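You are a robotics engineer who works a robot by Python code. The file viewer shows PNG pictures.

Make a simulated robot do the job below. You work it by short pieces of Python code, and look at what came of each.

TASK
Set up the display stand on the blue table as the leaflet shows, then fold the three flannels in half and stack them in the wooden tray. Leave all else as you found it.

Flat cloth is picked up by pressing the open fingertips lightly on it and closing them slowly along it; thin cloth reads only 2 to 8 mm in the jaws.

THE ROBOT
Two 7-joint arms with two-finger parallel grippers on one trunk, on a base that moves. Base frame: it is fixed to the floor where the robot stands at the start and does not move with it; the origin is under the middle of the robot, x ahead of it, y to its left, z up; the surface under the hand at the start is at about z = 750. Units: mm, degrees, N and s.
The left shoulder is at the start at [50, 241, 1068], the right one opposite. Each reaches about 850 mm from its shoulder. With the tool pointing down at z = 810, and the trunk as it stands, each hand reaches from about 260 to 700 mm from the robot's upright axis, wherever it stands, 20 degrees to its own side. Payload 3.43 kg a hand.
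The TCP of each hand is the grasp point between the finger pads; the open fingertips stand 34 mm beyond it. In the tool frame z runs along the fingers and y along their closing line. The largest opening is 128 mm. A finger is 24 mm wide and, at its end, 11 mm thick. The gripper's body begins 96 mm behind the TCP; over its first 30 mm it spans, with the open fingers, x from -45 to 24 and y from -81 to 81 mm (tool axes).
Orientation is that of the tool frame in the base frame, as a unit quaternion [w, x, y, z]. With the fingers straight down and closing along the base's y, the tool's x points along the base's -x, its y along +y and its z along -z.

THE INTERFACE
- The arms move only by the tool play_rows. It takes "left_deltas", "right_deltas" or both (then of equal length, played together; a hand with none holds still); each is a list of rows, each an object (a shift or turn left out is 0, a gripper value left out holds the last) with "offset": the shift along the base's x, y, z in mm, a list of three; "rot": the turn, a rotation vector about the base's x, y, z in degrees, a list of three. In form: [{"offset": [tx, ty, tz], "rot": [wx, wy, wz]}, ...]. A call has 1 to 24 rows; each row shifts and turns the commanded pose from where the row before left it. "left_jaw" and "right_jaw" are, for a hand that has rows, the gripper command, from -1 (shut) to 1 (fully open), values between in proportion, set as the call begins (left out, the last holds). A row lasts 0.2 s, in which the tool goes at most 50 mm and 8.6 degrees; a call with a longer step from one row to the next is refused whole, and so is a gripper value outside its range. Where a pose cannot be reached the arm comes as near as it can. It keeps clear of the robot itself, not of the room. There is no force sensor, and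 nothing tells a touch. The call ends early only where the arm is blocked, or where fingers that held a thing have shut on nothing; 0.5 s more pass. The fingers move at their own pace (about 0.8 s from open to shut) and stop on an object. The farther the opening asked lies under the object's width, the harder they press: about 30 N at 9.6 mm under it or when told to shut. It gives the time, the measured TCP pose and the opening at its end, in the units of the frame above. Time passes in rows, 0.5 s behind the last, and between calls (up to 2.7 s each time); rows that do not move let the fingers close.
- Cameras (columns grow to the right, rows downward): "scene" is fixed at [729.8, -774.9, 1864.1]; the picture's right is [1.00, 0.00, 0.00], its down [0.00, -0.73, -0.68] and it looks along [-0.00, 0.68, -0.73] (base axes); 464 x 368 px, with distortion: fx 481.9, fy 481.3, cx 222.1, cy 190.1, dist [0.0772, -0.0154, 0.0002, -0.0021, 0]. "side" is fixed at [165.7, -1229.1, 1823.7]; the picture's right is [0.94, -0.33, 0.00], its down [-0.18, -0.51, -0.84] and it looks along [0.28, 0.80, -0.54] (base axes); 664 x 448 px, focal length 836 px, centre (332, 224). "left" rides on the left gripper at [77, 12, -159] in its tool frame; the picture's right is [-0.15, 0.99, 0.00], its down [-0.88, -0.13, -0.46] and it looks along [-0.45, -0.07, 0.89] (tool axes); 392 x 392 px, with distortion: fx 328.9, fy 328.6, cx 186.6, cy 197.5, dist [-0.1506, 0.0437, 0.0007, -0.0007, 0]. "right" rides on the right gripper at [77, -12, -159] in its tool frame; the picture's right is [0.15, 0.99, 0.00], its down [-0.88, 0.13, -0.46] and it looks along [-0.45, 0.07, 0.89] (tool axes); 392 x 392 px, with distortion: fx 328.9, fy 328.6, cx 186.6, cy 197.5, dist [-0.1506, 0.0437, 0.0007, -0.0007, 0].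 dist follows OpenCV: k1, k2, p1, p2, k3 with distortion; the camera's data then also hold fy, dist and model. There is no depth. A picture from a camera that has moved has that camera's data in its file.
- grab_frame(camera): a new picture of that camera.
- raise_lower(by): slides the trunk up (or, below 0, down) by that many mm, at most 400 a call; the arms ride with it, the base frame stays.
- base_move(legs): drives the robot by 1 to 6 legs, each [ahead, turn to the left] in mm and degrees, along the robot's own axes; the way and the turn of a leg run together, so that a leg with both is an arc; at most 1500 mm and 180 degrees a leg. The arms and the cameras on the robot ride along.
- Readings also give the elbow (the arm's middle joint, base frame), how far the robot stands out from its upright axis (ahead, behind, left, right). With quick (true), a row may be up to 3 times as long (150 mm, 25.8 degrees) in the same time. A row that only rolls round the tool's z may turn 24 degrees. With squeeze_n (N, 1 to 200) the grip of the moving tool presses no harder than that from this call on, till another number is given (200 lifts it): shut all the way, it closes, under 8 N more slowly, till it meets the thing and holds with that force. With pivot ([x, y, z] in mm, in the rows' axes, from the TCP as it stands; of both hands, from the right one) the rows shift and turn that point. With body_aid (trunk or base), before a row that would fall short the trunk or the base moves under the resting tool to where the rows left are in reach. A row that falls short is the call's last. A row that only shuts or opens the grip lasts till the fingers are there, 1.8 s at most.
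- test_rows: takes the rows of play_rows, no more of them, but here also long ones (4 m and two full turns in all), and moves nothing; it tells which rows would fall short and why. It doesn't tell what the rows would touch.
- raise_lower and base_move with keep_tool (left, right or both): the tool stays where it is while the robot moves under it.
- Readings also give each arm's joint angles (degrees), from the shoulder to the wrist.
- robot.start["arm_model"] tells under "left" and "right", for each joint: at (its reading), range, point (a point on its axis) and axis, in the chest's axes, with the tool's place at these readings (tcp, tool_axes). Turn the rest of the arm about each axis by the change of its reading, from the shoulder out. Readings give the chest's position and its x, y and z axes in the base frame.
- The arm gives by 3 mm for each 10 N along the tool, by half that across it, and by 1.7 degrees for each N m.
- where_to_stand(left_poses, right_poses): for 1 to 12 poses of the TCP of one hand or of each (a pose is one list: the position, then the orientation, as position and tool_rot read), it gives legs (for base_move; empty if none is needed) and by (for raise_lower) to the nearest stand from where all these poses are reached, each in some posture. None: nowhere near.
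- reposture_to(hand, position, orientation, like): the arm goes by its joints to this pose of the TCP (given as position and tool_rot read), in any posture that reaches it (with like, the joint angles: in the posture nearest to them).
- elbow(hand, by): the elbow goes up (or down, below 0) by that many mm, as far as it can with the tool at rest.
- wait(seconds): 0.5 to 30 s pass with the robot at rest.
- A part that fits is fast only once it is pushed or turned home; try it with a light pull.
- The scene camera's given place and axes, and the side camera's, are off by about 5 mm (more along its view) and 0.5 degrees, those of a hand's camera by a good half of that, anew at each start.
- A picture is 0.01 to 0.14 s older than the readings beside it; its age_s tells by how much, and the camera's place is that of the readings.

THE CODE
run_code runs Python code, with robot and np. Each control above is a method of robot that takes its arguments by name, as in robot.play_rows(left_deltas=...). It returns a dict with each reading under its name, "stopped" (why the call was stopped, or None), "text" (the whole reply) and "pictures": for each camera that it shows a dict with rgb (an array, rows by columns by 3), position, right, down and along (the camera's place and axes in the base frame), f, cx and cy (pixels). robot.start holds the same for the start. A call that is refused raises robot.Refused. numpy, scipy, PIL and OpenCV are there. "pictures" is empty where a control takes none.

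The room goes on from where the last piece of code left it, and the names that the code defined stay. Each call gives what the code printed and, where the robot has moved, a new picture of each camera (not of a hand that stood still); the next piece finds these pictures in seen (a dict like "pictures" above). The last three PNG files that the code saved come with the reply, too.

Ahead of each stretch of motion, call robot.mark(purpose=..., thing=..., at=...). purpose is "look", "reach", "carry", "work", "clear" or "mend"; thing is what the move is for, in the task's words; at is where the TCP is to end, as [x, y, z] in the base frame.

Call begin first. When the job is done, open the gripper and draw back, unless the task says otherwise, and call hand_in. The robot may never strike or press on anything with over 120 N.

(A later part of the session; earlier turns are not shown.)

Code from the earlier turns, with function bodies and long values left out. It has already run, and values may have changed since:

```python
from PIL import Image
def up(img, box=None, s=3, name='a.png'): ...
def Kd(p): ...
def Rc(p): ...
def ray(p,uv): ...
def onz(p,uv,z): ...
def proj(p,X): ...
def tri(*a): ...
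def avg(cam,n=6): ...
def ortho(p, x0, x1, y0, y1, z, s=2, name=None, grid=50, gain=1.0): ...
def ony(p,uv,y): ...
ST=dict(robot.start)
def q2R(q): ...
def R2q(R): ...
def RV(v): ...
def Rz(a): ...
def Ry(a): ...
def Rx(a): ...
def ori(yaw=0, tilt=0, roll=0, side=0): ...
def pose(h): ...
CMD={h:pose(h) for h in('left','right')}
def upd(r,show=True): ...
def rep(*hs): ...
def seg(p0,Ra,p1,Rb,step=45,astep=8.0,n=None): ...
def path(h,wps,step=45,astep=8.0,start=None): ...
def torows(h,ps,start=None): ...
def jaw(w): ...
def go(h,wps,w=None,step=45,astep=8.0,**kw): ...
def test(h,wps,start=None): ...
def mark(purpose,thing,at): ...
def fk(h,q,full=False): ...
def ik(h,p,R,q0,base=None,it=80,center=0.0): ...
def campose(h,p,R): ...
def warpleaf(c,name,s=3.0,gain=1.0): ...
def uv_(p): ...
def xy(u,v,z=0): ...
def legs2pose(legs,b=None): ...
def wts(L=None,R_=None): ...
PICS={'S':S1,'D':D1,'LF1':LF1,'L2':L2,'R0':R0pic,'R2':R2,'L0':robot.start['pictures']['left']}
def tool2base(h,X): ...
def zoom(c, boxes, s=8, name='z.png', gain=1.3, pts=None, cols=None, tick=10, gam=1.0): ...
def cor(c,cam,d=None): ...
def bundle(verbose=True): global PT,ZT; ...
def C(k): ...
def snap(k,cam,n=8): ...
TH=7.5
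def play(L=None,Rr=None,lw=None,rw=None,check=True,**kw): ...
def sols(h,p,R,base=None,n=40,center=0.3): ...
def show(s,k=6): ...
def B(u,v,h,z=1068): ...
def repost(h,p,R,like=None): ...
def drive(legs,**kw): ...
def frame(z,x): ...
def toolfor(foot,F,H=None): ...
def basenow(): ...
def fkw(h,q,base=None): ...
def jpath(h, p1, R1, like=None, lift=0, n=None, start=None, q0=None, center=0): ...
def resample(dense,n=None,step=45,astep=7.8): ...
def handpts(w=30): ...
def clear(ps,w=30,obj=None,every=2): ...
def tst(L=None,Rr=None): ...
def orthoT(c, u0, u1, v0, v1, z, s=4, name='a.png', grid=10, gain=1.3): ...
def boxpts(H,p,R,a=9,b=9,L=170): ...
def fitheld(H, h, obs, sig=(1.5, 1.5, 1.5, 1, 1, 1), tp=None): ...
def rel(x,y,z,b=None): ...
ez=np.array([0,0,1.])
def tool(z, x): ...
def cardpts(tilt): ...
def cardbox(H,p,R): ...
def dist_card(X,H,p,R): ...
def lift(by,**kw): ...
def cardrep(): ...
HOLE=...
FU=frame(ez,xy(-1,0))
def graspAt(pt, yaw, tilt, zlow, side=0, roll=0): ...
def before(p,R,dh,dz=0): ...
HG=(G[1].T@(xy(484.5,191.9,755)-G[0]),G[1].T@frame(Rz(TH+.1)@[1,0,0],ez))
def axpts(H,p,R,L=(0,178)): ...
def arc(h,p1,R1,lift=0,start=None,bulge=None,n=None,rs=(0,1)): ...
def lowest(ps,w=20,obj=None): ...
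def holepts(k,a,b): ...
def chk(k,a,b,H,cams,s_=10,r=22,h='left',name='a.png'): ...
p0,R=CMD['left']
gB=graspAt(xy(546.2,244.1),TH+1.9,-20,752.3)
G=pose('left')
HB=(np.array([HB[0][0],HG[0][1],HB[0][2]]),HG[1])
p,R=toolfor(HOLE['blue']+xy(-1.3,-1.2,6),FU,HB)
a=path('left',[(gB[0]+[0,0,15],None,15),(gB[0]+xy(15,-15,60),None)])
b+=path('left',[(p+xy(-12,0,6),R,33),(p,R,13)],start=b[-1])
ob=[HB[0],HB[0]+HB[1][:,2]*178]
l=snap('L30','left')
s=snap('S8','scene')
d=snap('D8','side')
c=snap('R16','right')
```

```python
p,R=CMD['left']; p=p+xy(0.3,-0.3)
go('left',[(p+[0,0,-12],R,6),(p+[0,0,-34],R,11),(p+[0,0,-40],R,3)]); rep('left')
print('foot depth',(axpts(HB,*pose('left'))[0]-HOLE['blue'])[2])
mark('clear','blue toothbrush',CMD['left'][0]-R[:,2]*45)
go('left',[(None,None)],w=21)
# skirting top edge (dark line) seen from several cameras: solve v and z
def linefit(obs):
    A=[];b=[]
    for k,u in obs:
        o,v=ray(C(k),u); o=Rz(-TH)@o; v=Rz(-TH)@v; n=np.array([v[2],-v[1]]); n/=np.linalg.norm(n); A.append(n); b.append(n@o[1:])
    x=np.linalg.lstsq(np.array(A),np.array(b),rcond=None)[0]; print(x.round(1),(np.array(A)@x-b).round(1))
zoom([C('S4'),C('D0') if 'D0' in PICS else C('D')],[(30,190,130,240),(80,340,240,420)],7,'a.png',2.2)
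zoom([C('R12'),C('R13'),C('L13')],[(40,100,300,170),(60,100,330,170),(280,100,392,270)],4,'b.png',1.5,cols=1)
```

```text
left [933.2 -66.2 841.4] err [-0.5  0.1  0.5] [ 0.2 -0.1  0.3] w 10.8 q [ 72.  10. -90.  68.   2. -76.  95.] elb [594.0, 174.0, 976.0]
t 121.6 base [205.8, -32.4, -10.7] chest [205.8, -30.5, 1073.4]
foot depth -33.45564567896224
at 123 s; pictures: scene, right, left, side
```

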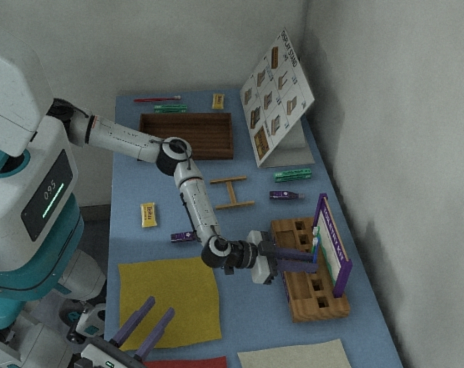

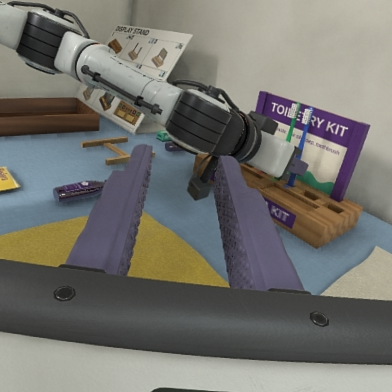

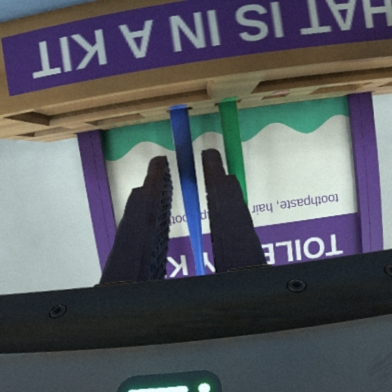

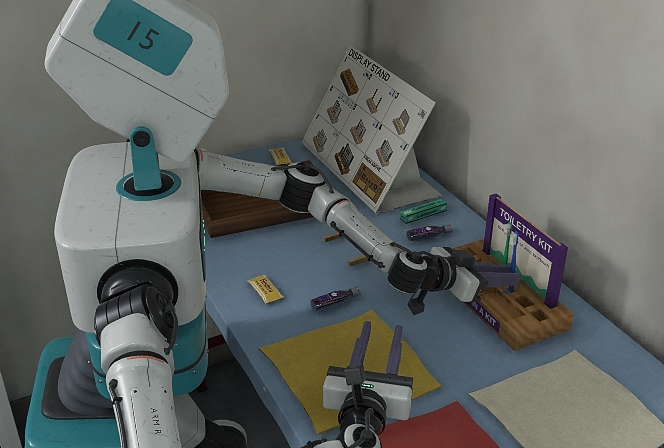

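View /workdir/runs/start0/a.png

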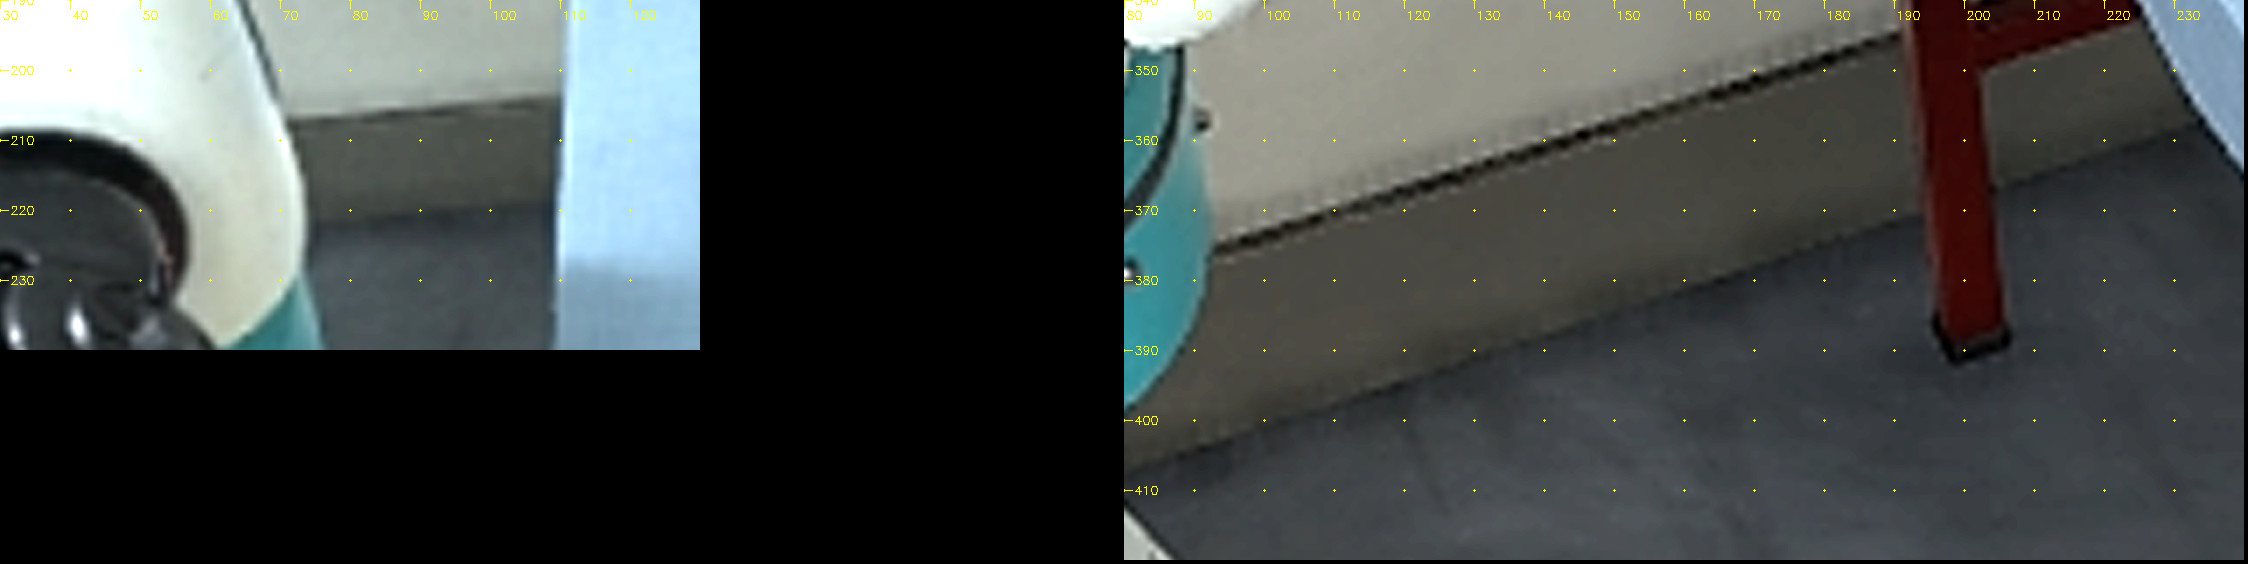

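View /workdir/runs/start0/b.png

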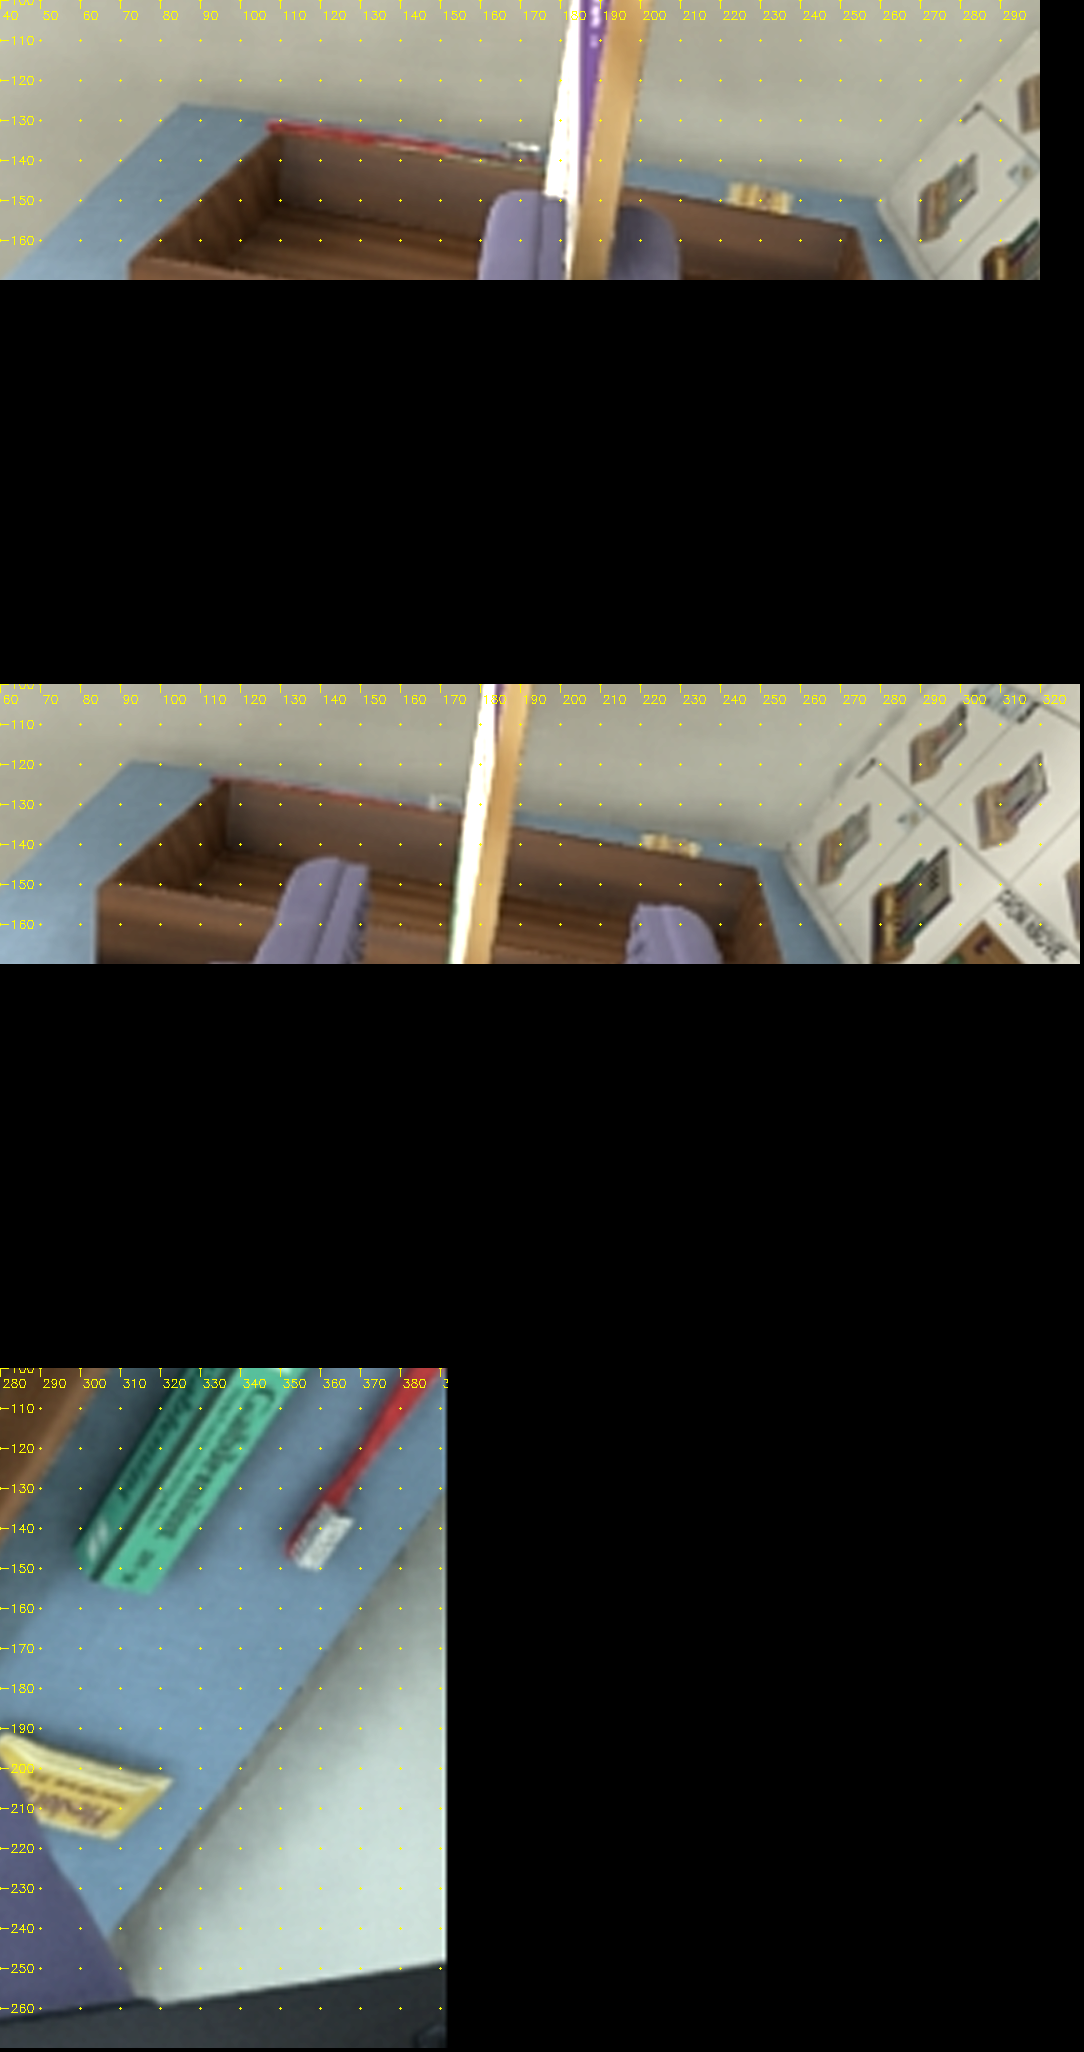

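```python
print('floor line',[uv_(onz(C(k),u,0)).round() for k,u in[('S4',(80,221.7)),('S4',(105,219.3)),('D',(100,401.5)),('D',(180,374.5)),('D',(225,360))]])
linefit([('S4',(80,206.3)),('S4',(105,203.7)),('D',(100,373)),('D',(180,347.7)),('L12',(230,34)),('L12',(200,66)),('L0',(334.5,20))])
for k in('L12','L13'): pass
for yaw,tilt,side in[(0,20,0),(-12,30,3),(-15,35,0),(-15,35,3),(-20,35,0),(-20,35,3),(-25,35,0)]:
    g=graspAt(xy(556,655),TH+yaw-1.5,-tilt,752,side=side); X=(handpts(26)@g[1].T+g[0])@Rz(TH)
    print(yaw,tilt,side,'vmax',X[:,1].max().round(),handpts(26)[X[:,1].argmax()])
g=graspAt(xy(556,655),TH-20,-35,752,side=3); show(sols('left',*g,None,30),8)
```

```text
floor line [array([121., 722.]), array([241., 723.]), array([218., 725.]), array([472., 731.]), array([623., 731.])]
[744.3  92. ] [-2.7 -0.2  0.5  2.2  6.4 -1.7 -4.4]
0 20 0 vmax 736.0 [ 24.  81. -96.]
-12 30 3 vmax 719.0 [ 24.  81. -96.]
-15 35 0 vmax 720.0 [ 24.  81. -96.]
-15 35 3 vmax 713.0 [ 24.  81. -96.]
-20 35 0 vmax 714.0 [ 24.  81. -96.]
-20 35 3 vmax 708.0 [ 24.  81. -96.]
-25 35 0 vmax 707.0 [ 24.  81. -96.]
   [72. 45. 97. 45. 68. 82. 92.] marg 33 elb [ 535.  388. 1009.]
   [ 63.  45.  87.  45. -96. -89. -89.] marg 26 elb [524. 389. 982.]
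   [-44.  98.  -1.  45. 100. -87. -44.] marg 22 elb [ 402.  488. 1093.]
   [-46. 104. -11.  45. -67.  82. 134.] marg 20 elb [ 418.  481. 1107.]
   [  50.   89.  -73.   45. -101.   96.  135.] marg 19 elb [ 381.  495. 1060.]
   [ 47.  88. -69.  45.  79. -96. -45.] marg 19 elb [ 381.  495. 1060.]
   [ 26.  88. -48.  45.  77. -97. -45.] marg 18 elb [ 380.  495. 1057.]
   [  19.   88.  -39.   45. -104.   97.  135.] marg 18 elb [ 379.  495. 1055.]
at 123 s; pictures: none, as the robot has not moved
```

```python
def vmax(ps,w=26): return max(((handpts(w)@R_.T+p_)@Rz(TH))[:,1].max() for p_,R_ in ps)
gR=graspAt(xy(556,655),TH-16.5,-35,752.3,side=2)
p0,R=CMD['left']
a=path('left',[(p0-R[:,2]*45,R,25)])
b=arc('left',gR[0]+xy(0,-14,32),gR[1],lift=85,start=a[-1],bulge=xy(-25,0))
clear(b,26); print('vmax',vmax(b),'low',lowest(b,26)); assert vmax(b)<712
ok=tst(a+b+path('left',[gR],start=b[-1]))
```

```text
0 tcp uv [ 857. -150.] z 866 | hand zmin 833 umax 892 v -231..-68
 2 tcp uv [822. -74.] z 886 | hand zmin 857 umax 855 v -156..7
 4 tcp uv [787.   3.] z 903 | hand zmin 871 umax 819 v -82..84
 6 tcp uv [753.  81.] z 916 | hand zmin 882 umax 782 v -6..162
 8 tcp uv [720. 160.] z 922 | hand zmin 887 umax 746 v 70..240
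10 tcp uv [689. 240.] z 921 | hand zmin 885 umax 716 v 147..319
12 tcp uv [660. 321.] z 912 | hand zmin 877 umax 708 v 224..397
14 tcp uv [634. 401.] z 896 | hand zmin 861 umax 706 v 300..475
16 tcp uv [610. 480.] z 873 | hand zmin 838 umax 727 v 376..551
18 tcp uv [587. 559.] z 847 | hand zmin 811 umax 746 v 451..626
20 tcp uv [565. 637.] z 819 | hand zmin 784 umax 760 v 525..701
vmax 701.5606137313571 low 784.6649595818639
every row is in reach
at 123 s; pictures: scene, side
```

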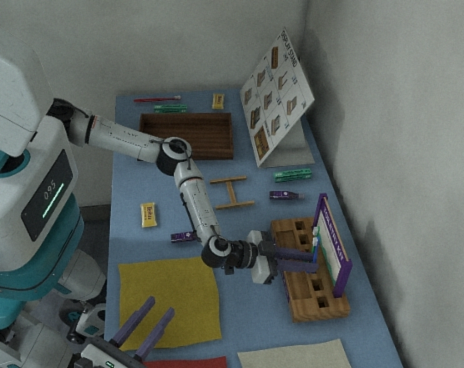

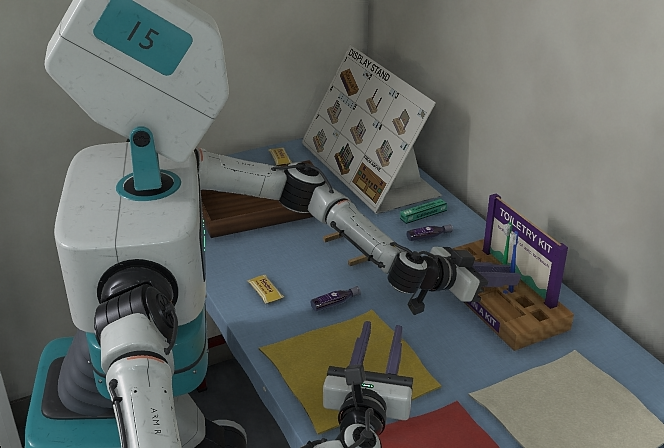

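```python
play(a)
mark('reach','red toothbrush',gR[0])
play(b,lw=28); rep('left')
l=snap('L31','left',10)
orthoT(l,440,700,560,740,754,5,'a.png',10,1.4)
```

```text
left [475.7 705.6 818.8] err [-1.2  0.2 -0.2] [ 0.1  0.1 -0.3] w 27.6 q [  60.   91.  -77.   48.   77. -103.  -42.] elb [373.0, 499.0, 1070.0]
t 128.8 base [205.8, -32.4, -10.7] chest [205.9, -30.5, 1073.8]
at 129 s; pictures: scene, right, left, side, a.png
```

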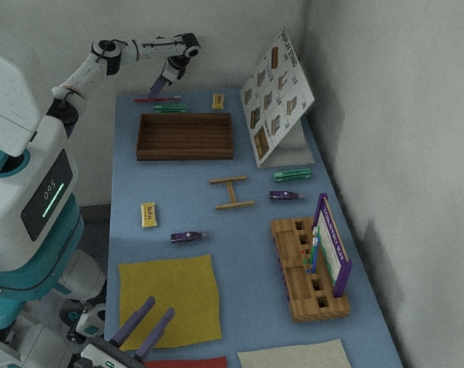

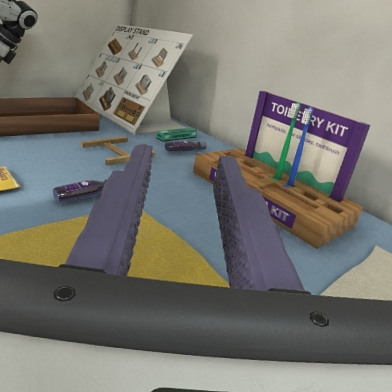

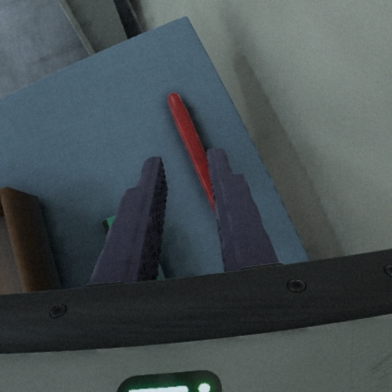

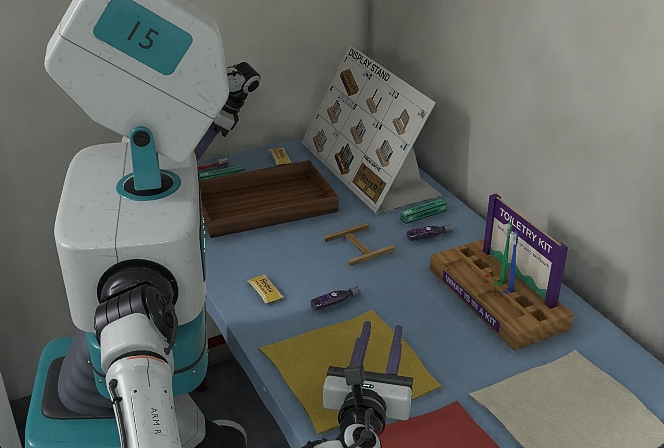

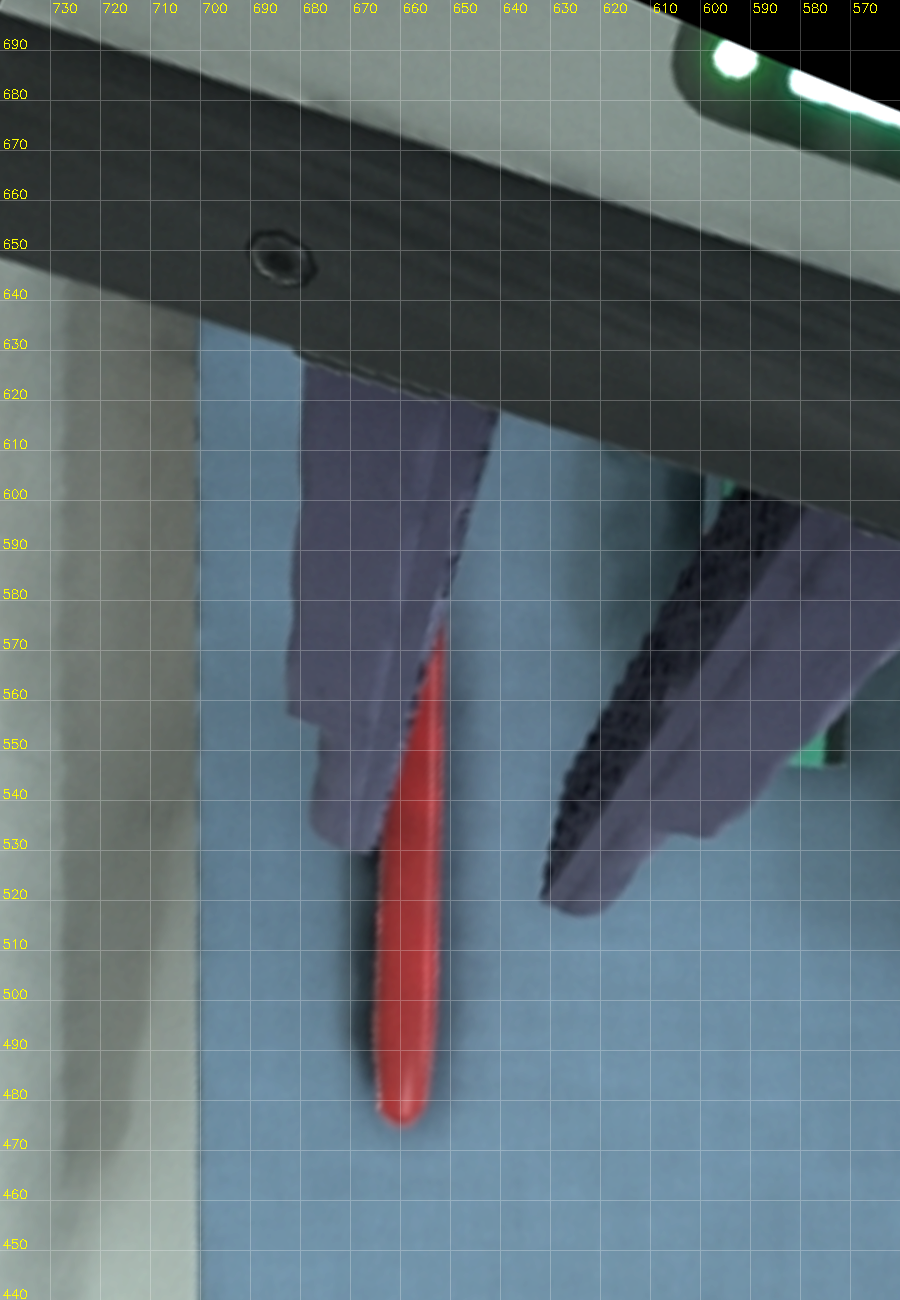

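```python
yR=-20
gR=graspAt(xy(554,657.0),TH+yR,-35,752.2,side=1.5); print(vmax([gR]))
go('left',[(gR[0]+[0,0,16],gR[1],25),(gR[0],gR[1],6)]); rep('left')
go('left',[(None,None),(None,None),(None,None)],w=0,squeeze_n=15); rep('left')
G=pose('left'); l1=snap('L32','left')
if 7<ST['left_gripper_width']<14:
    mark('carry','red toothbrush',HOLE['red']+[0,0,70])
    go('left',[(gR[0]+[0,0,12],None,12),(gR[0]+xy(0,-25,55),None,30)]); rep('left')
l=snap('L33','left'); s=snap('S8','scene'); d=snap('D8','side')
zoom([l1,l,s],[(110,20,260,280),(110,20,260,280),(120,50,220,120)],4,'a.png',1.7)
```

```text
714.5449136711051
left [471.6 721.5 786.6] err [-1.2  0.8 -0.3] [ 0.3 -0.   0.2] w 27.6 q [ 56.  88. -80.  42.  80. -96. -47.] elb [385.0, 495.0, 1060.0]
t 130.0 base [205.8, -32.4, -10.7] chest [205.9, -30.4, 1073.8]
left [471.9 721.2 787. ] err [-0.9  0.5  0.1] [ 0.3  0.  -0.2] w 10.8 q [ 56.  88. -80.  43.  80. -96. -47.] elb [384.0, 496.0, 1060.0]
t 131.5 base [205.8, -32.4, -10.7] chest [205.9, -30.5, 1073.8]
left [474.8 696.7 842.3] err [-1.2  0.8  0.4] [ 0.3 -0.1 -0.2] w 10.8 q [  60.   95.  -74.   56.   75. -106.  -42.] elb [354.1, 503.0, 1083.0]
t 132.7 base [205.8, -32.4, -10.7] chest [205.9, -30.4, 1073.8]
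at 133 s; pictures: scene, right, left, side, a.png
```

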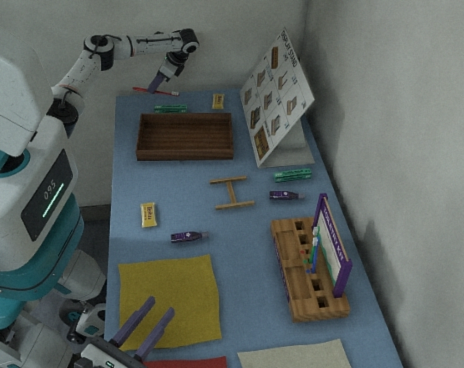

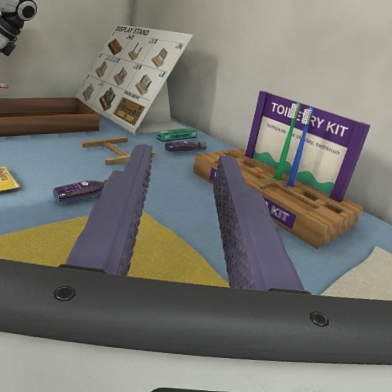

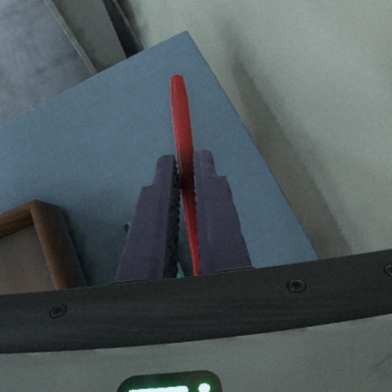

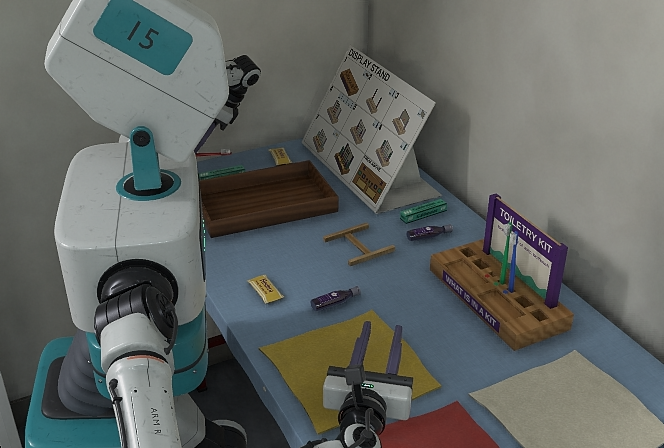

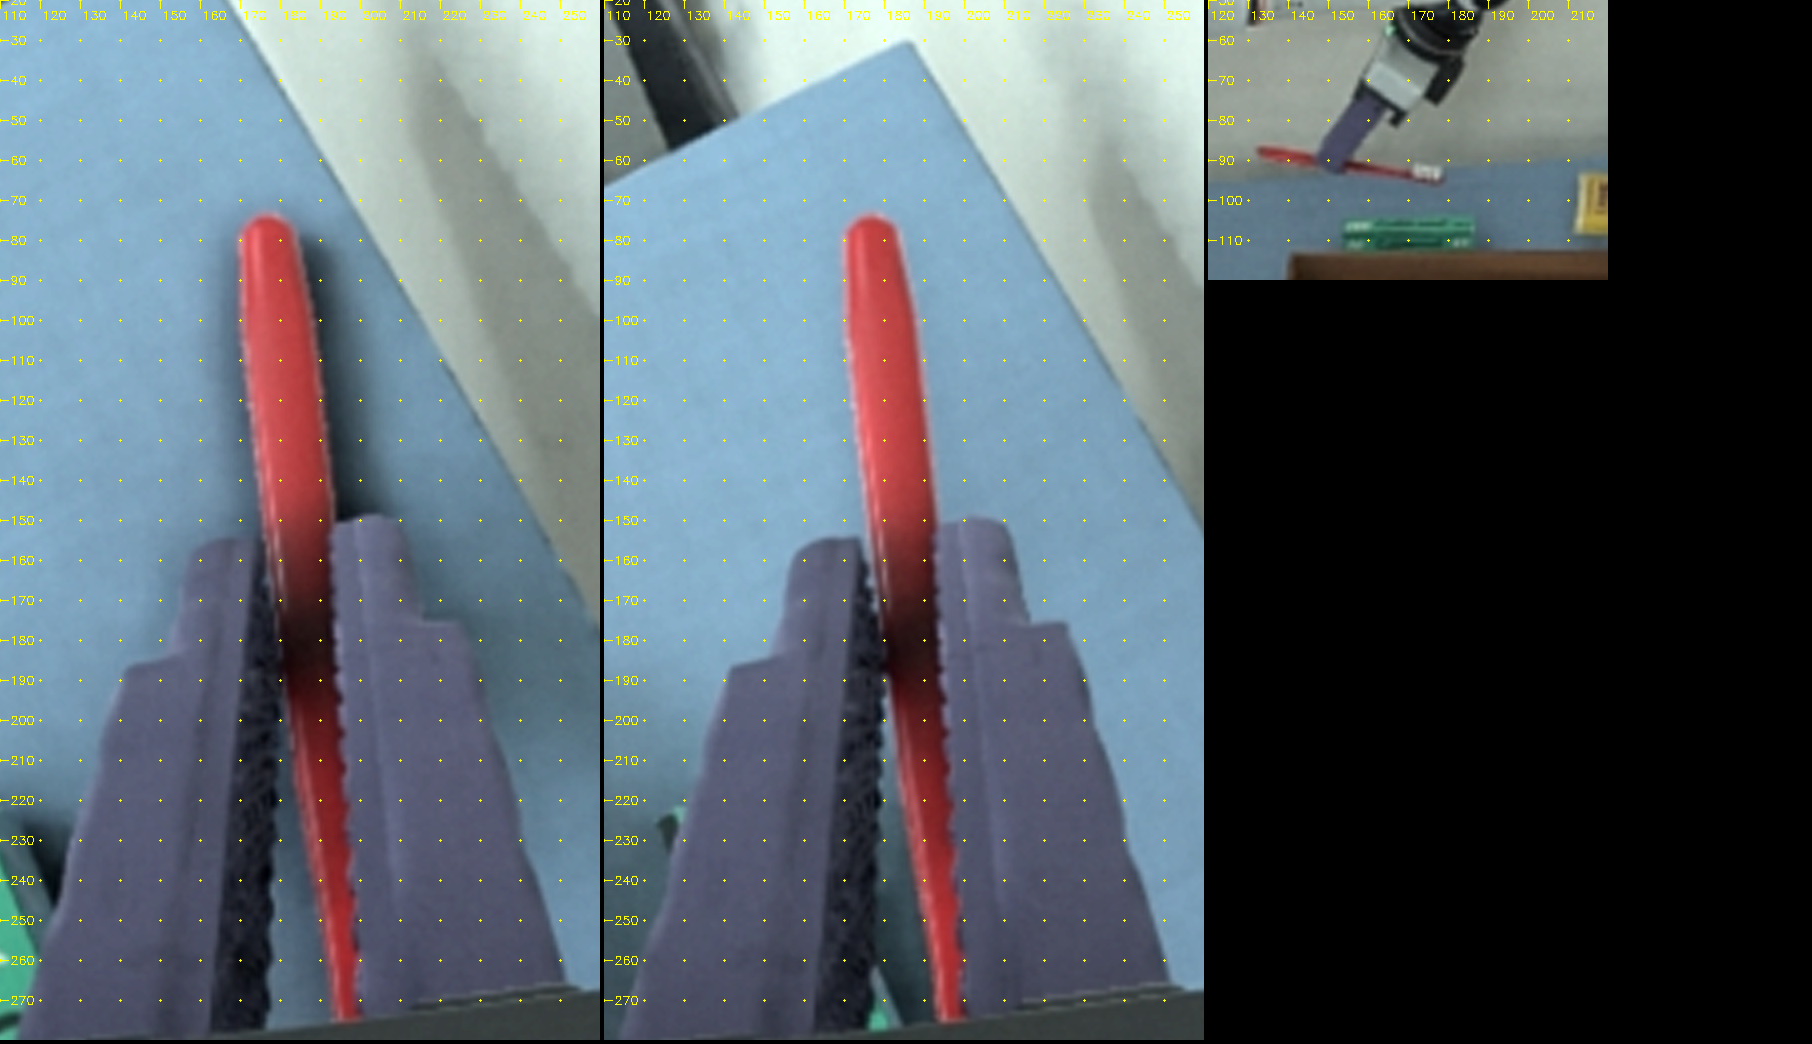

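```python
c=C('L32'); t=onz(c,(175.8,73.8),753.7); m=[onz(c,u,753.7) for u in[(180.6,110),(184.3,145),(197.3,272)]]
print([uv_(x).round(1) for x in [t]+m])
dd=m[2]-m[0]; dd/=np.linalg.norm(dd); print('yaw',np.degrees(np.arctan2(dd[1],dd[0]))-TH)
t=m[0]+dd*((t-m[0])@dd)
HR=(G[1].T@(t-G[0]),G[1].T@frame(dd,ez)); print(HR[0].round(1))
p,R=toolfor(HOLE['red']+xy(0,-0.7,6),FU,HR)
p0,R0_=CMD['left']
b=arc('left',p+xy(-50,0,16),R,lift=70,bulge=xy(-20,0)); b+=path('left',[(p+xy(-12,0,6),R,40),(p,R,14)],start=b[-1])
ob=[HR[0],HR[0]+HR[1][:,2]*178]; clear(b,11,ob); assert lowest(b[3:],11,ob)>794 and vmax(b)<705
play(b); rep('left')
l=snap('L34','left'); s=snap('S8','scene'); d=snap('D8','side'); c=snap('R16','right')
chk('red',6.2,8,HR,[l,c,s,d])
```

```text
[array([478.3, 686.3]), array([504.3, 676.8]), array([527.7, 667.6]), array([605. , 637.1])]
yaw -21.543481680369247
[54.3  1.6 79. ]
 0 tcp uv [575. 589.] z 856 | hand zmin 821 umax 751 v 475..652 | obj [[494.0, 620.0, 816.0], [661.0, 558.0, 831.0]]
 2 tcp uv [601. 510.] z 884 | hand zmin 849 umax 742 v 401..578 | obj [[527.0, 537.0, 830.0], [690.0, 481.0, 874.0]]
 4 tcp uv [628. 430.] z 909 | hand zmin 874 umax 729 v 326..502 | obj [[563.0, 454.0, 843.0], [718.0, 404.0, 914.0]]
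 6 tcp uv [657. 350.] z 928 | hand zmin 894 umax 719 v 251..425 | obj [[603.0, 369.0, 852.0], [746.0, 327.0, 949.0]]
 8 tcp uv [688. 269.] z 940 | hand zmin 905 umax 730 v 174..347 | obj [[647.0, 284.0, 855.0], [773.0, 250.0, 976.0]]
10 tcp uv [721. 188.] z 944 | hand zmin 909 umax 744 v 97..268 | obj [[694.0, 200.0, 854.0], [800.0, 173.0, 994.0]]
12 tcp uv [756. 108.] z 941 | hand zmin 906 umax 782 v 21..189 | obj [[745.0, 116.0, 847.0], [826.0, 97.0, 1004.0]]
14 tcp uv [793.  30.] z 932 | hand zmin 898 umax 822 v -54..110 | obj [[796.0, 34.0, 837.0], [852.0, 22.0, 1005.0]]
16 tcp uv [830. -48.] z 918 | hand zmin 886 umax 862 v -130..31 | obj [[849.0, -46.0, 824.0], [877.0, -52.0, 1000.0]]
18 tcp uv [ 868. -126.] z 902 | hand zmin 873 umax 901 v -209..-44 | obj [[901.0, -125.0, 813.0], [901.0, -125.0, 991.0]]
20 tcp uv [ 918. -126.] z 886 | hand zmin 857 umax 951 v -209..-44 | obj [[951.0, -125.0, 797.0], [951.0, -125.0, 975.0]]
left [925.   -4.4 886.9] err [-1.3  0.5  0.4] [0.  0.1 0.2] w 10.8 q [ 78.  22. -82.  80.  25. -80.  82.] elb [603.0, 237.0, 1017.0]
t 137.4 base [205.8, -32.4, -10.7] chest [205.9, -30.5, 1073.9]
foot - hole [-1.4  0.1] 6.3
at 137 s; pictures: scene, right, left, side, a.png
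```

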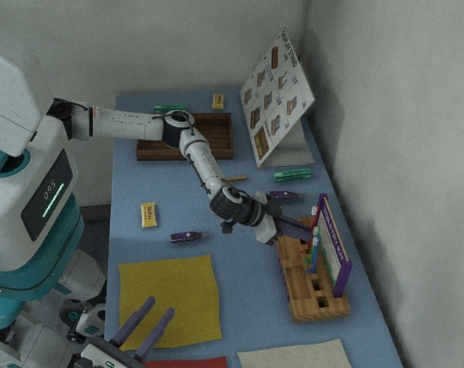

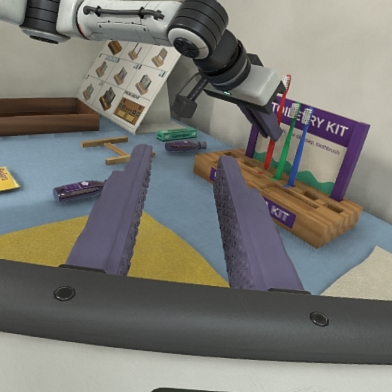

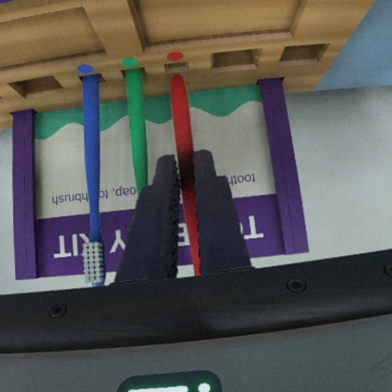

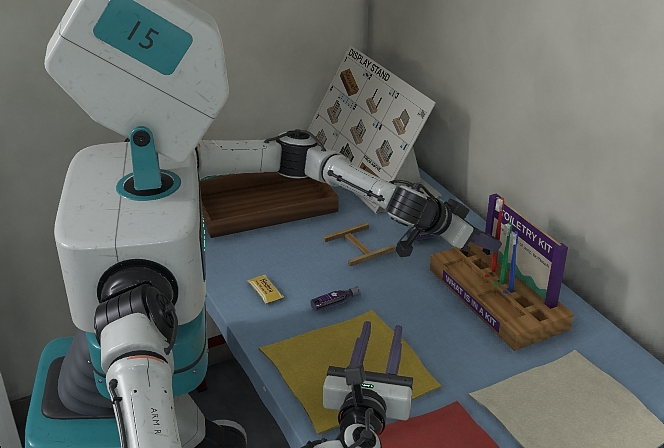

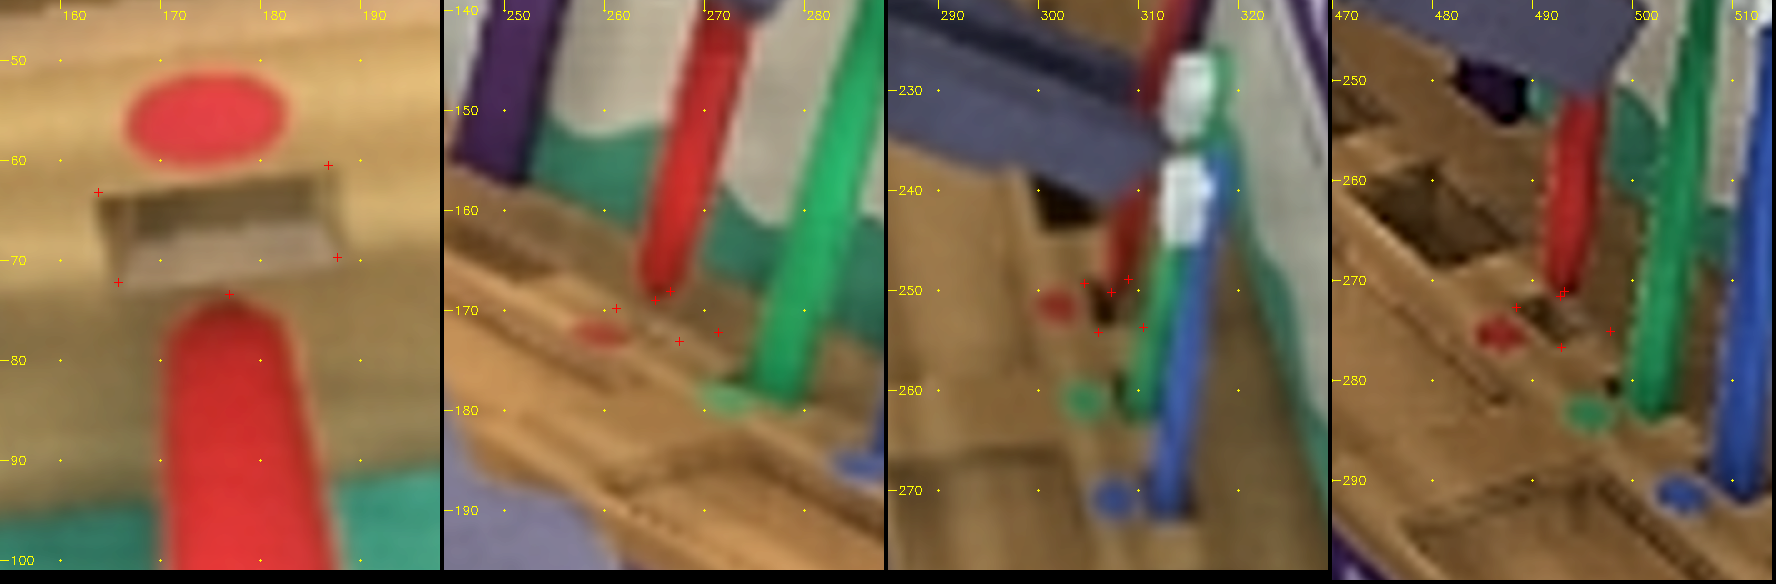

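```python
p,R=CMD['left']; p=p+xy(1.0,0)
go('left',[(p+[0,0,-12],R,6),(p+[0,0,-34],R,11),(p+[0,0,-40],R,3)]); rep('left')
print('foot depth',(axpts(HR,*pose('left'))[0]-HOLE['red'])[2])
mark('clear','red toothbrush',CMD['left'][0]-R[:,2]*45)
go('left',[(None,None)],w=21)
snap('L35','left')
T=[orthoT(C(k),565,705,-40,25,762,6,None,10,1.5) for k in('R0','L15','L26','S','D')]
Image.fromarray(np.hstack(T)).save('a.png')
T=[orthoT(C(k),885,1070,70,280,762,4,None,10,1.5) for k in('R6','R8')]
Image.fromarray(np.hstack(T)).save('b.png')
zoom([C('L4'),C('L6'),C('R5')],[(220,115,275,190),(195,0,255,105),(30,15,160,125)],5,'c.png',1.5)
```

```text
left [926.6  -4.3 846.7] err [-0.7  0.5  0.2] [0.  0.1 0.2] w 10.8 q [ 74.  21. -83.  78.  21. -77.  84.] elb [599.0, 234.0, 997.0]
t 139.1 base [205.8, -32.4, -10.7] chest [205.9, -30.5, 1073.9]
foot depth -33.8692254052645
at 141 s; pictures: scene, right, left, side, a.png, b.png, c.png
```

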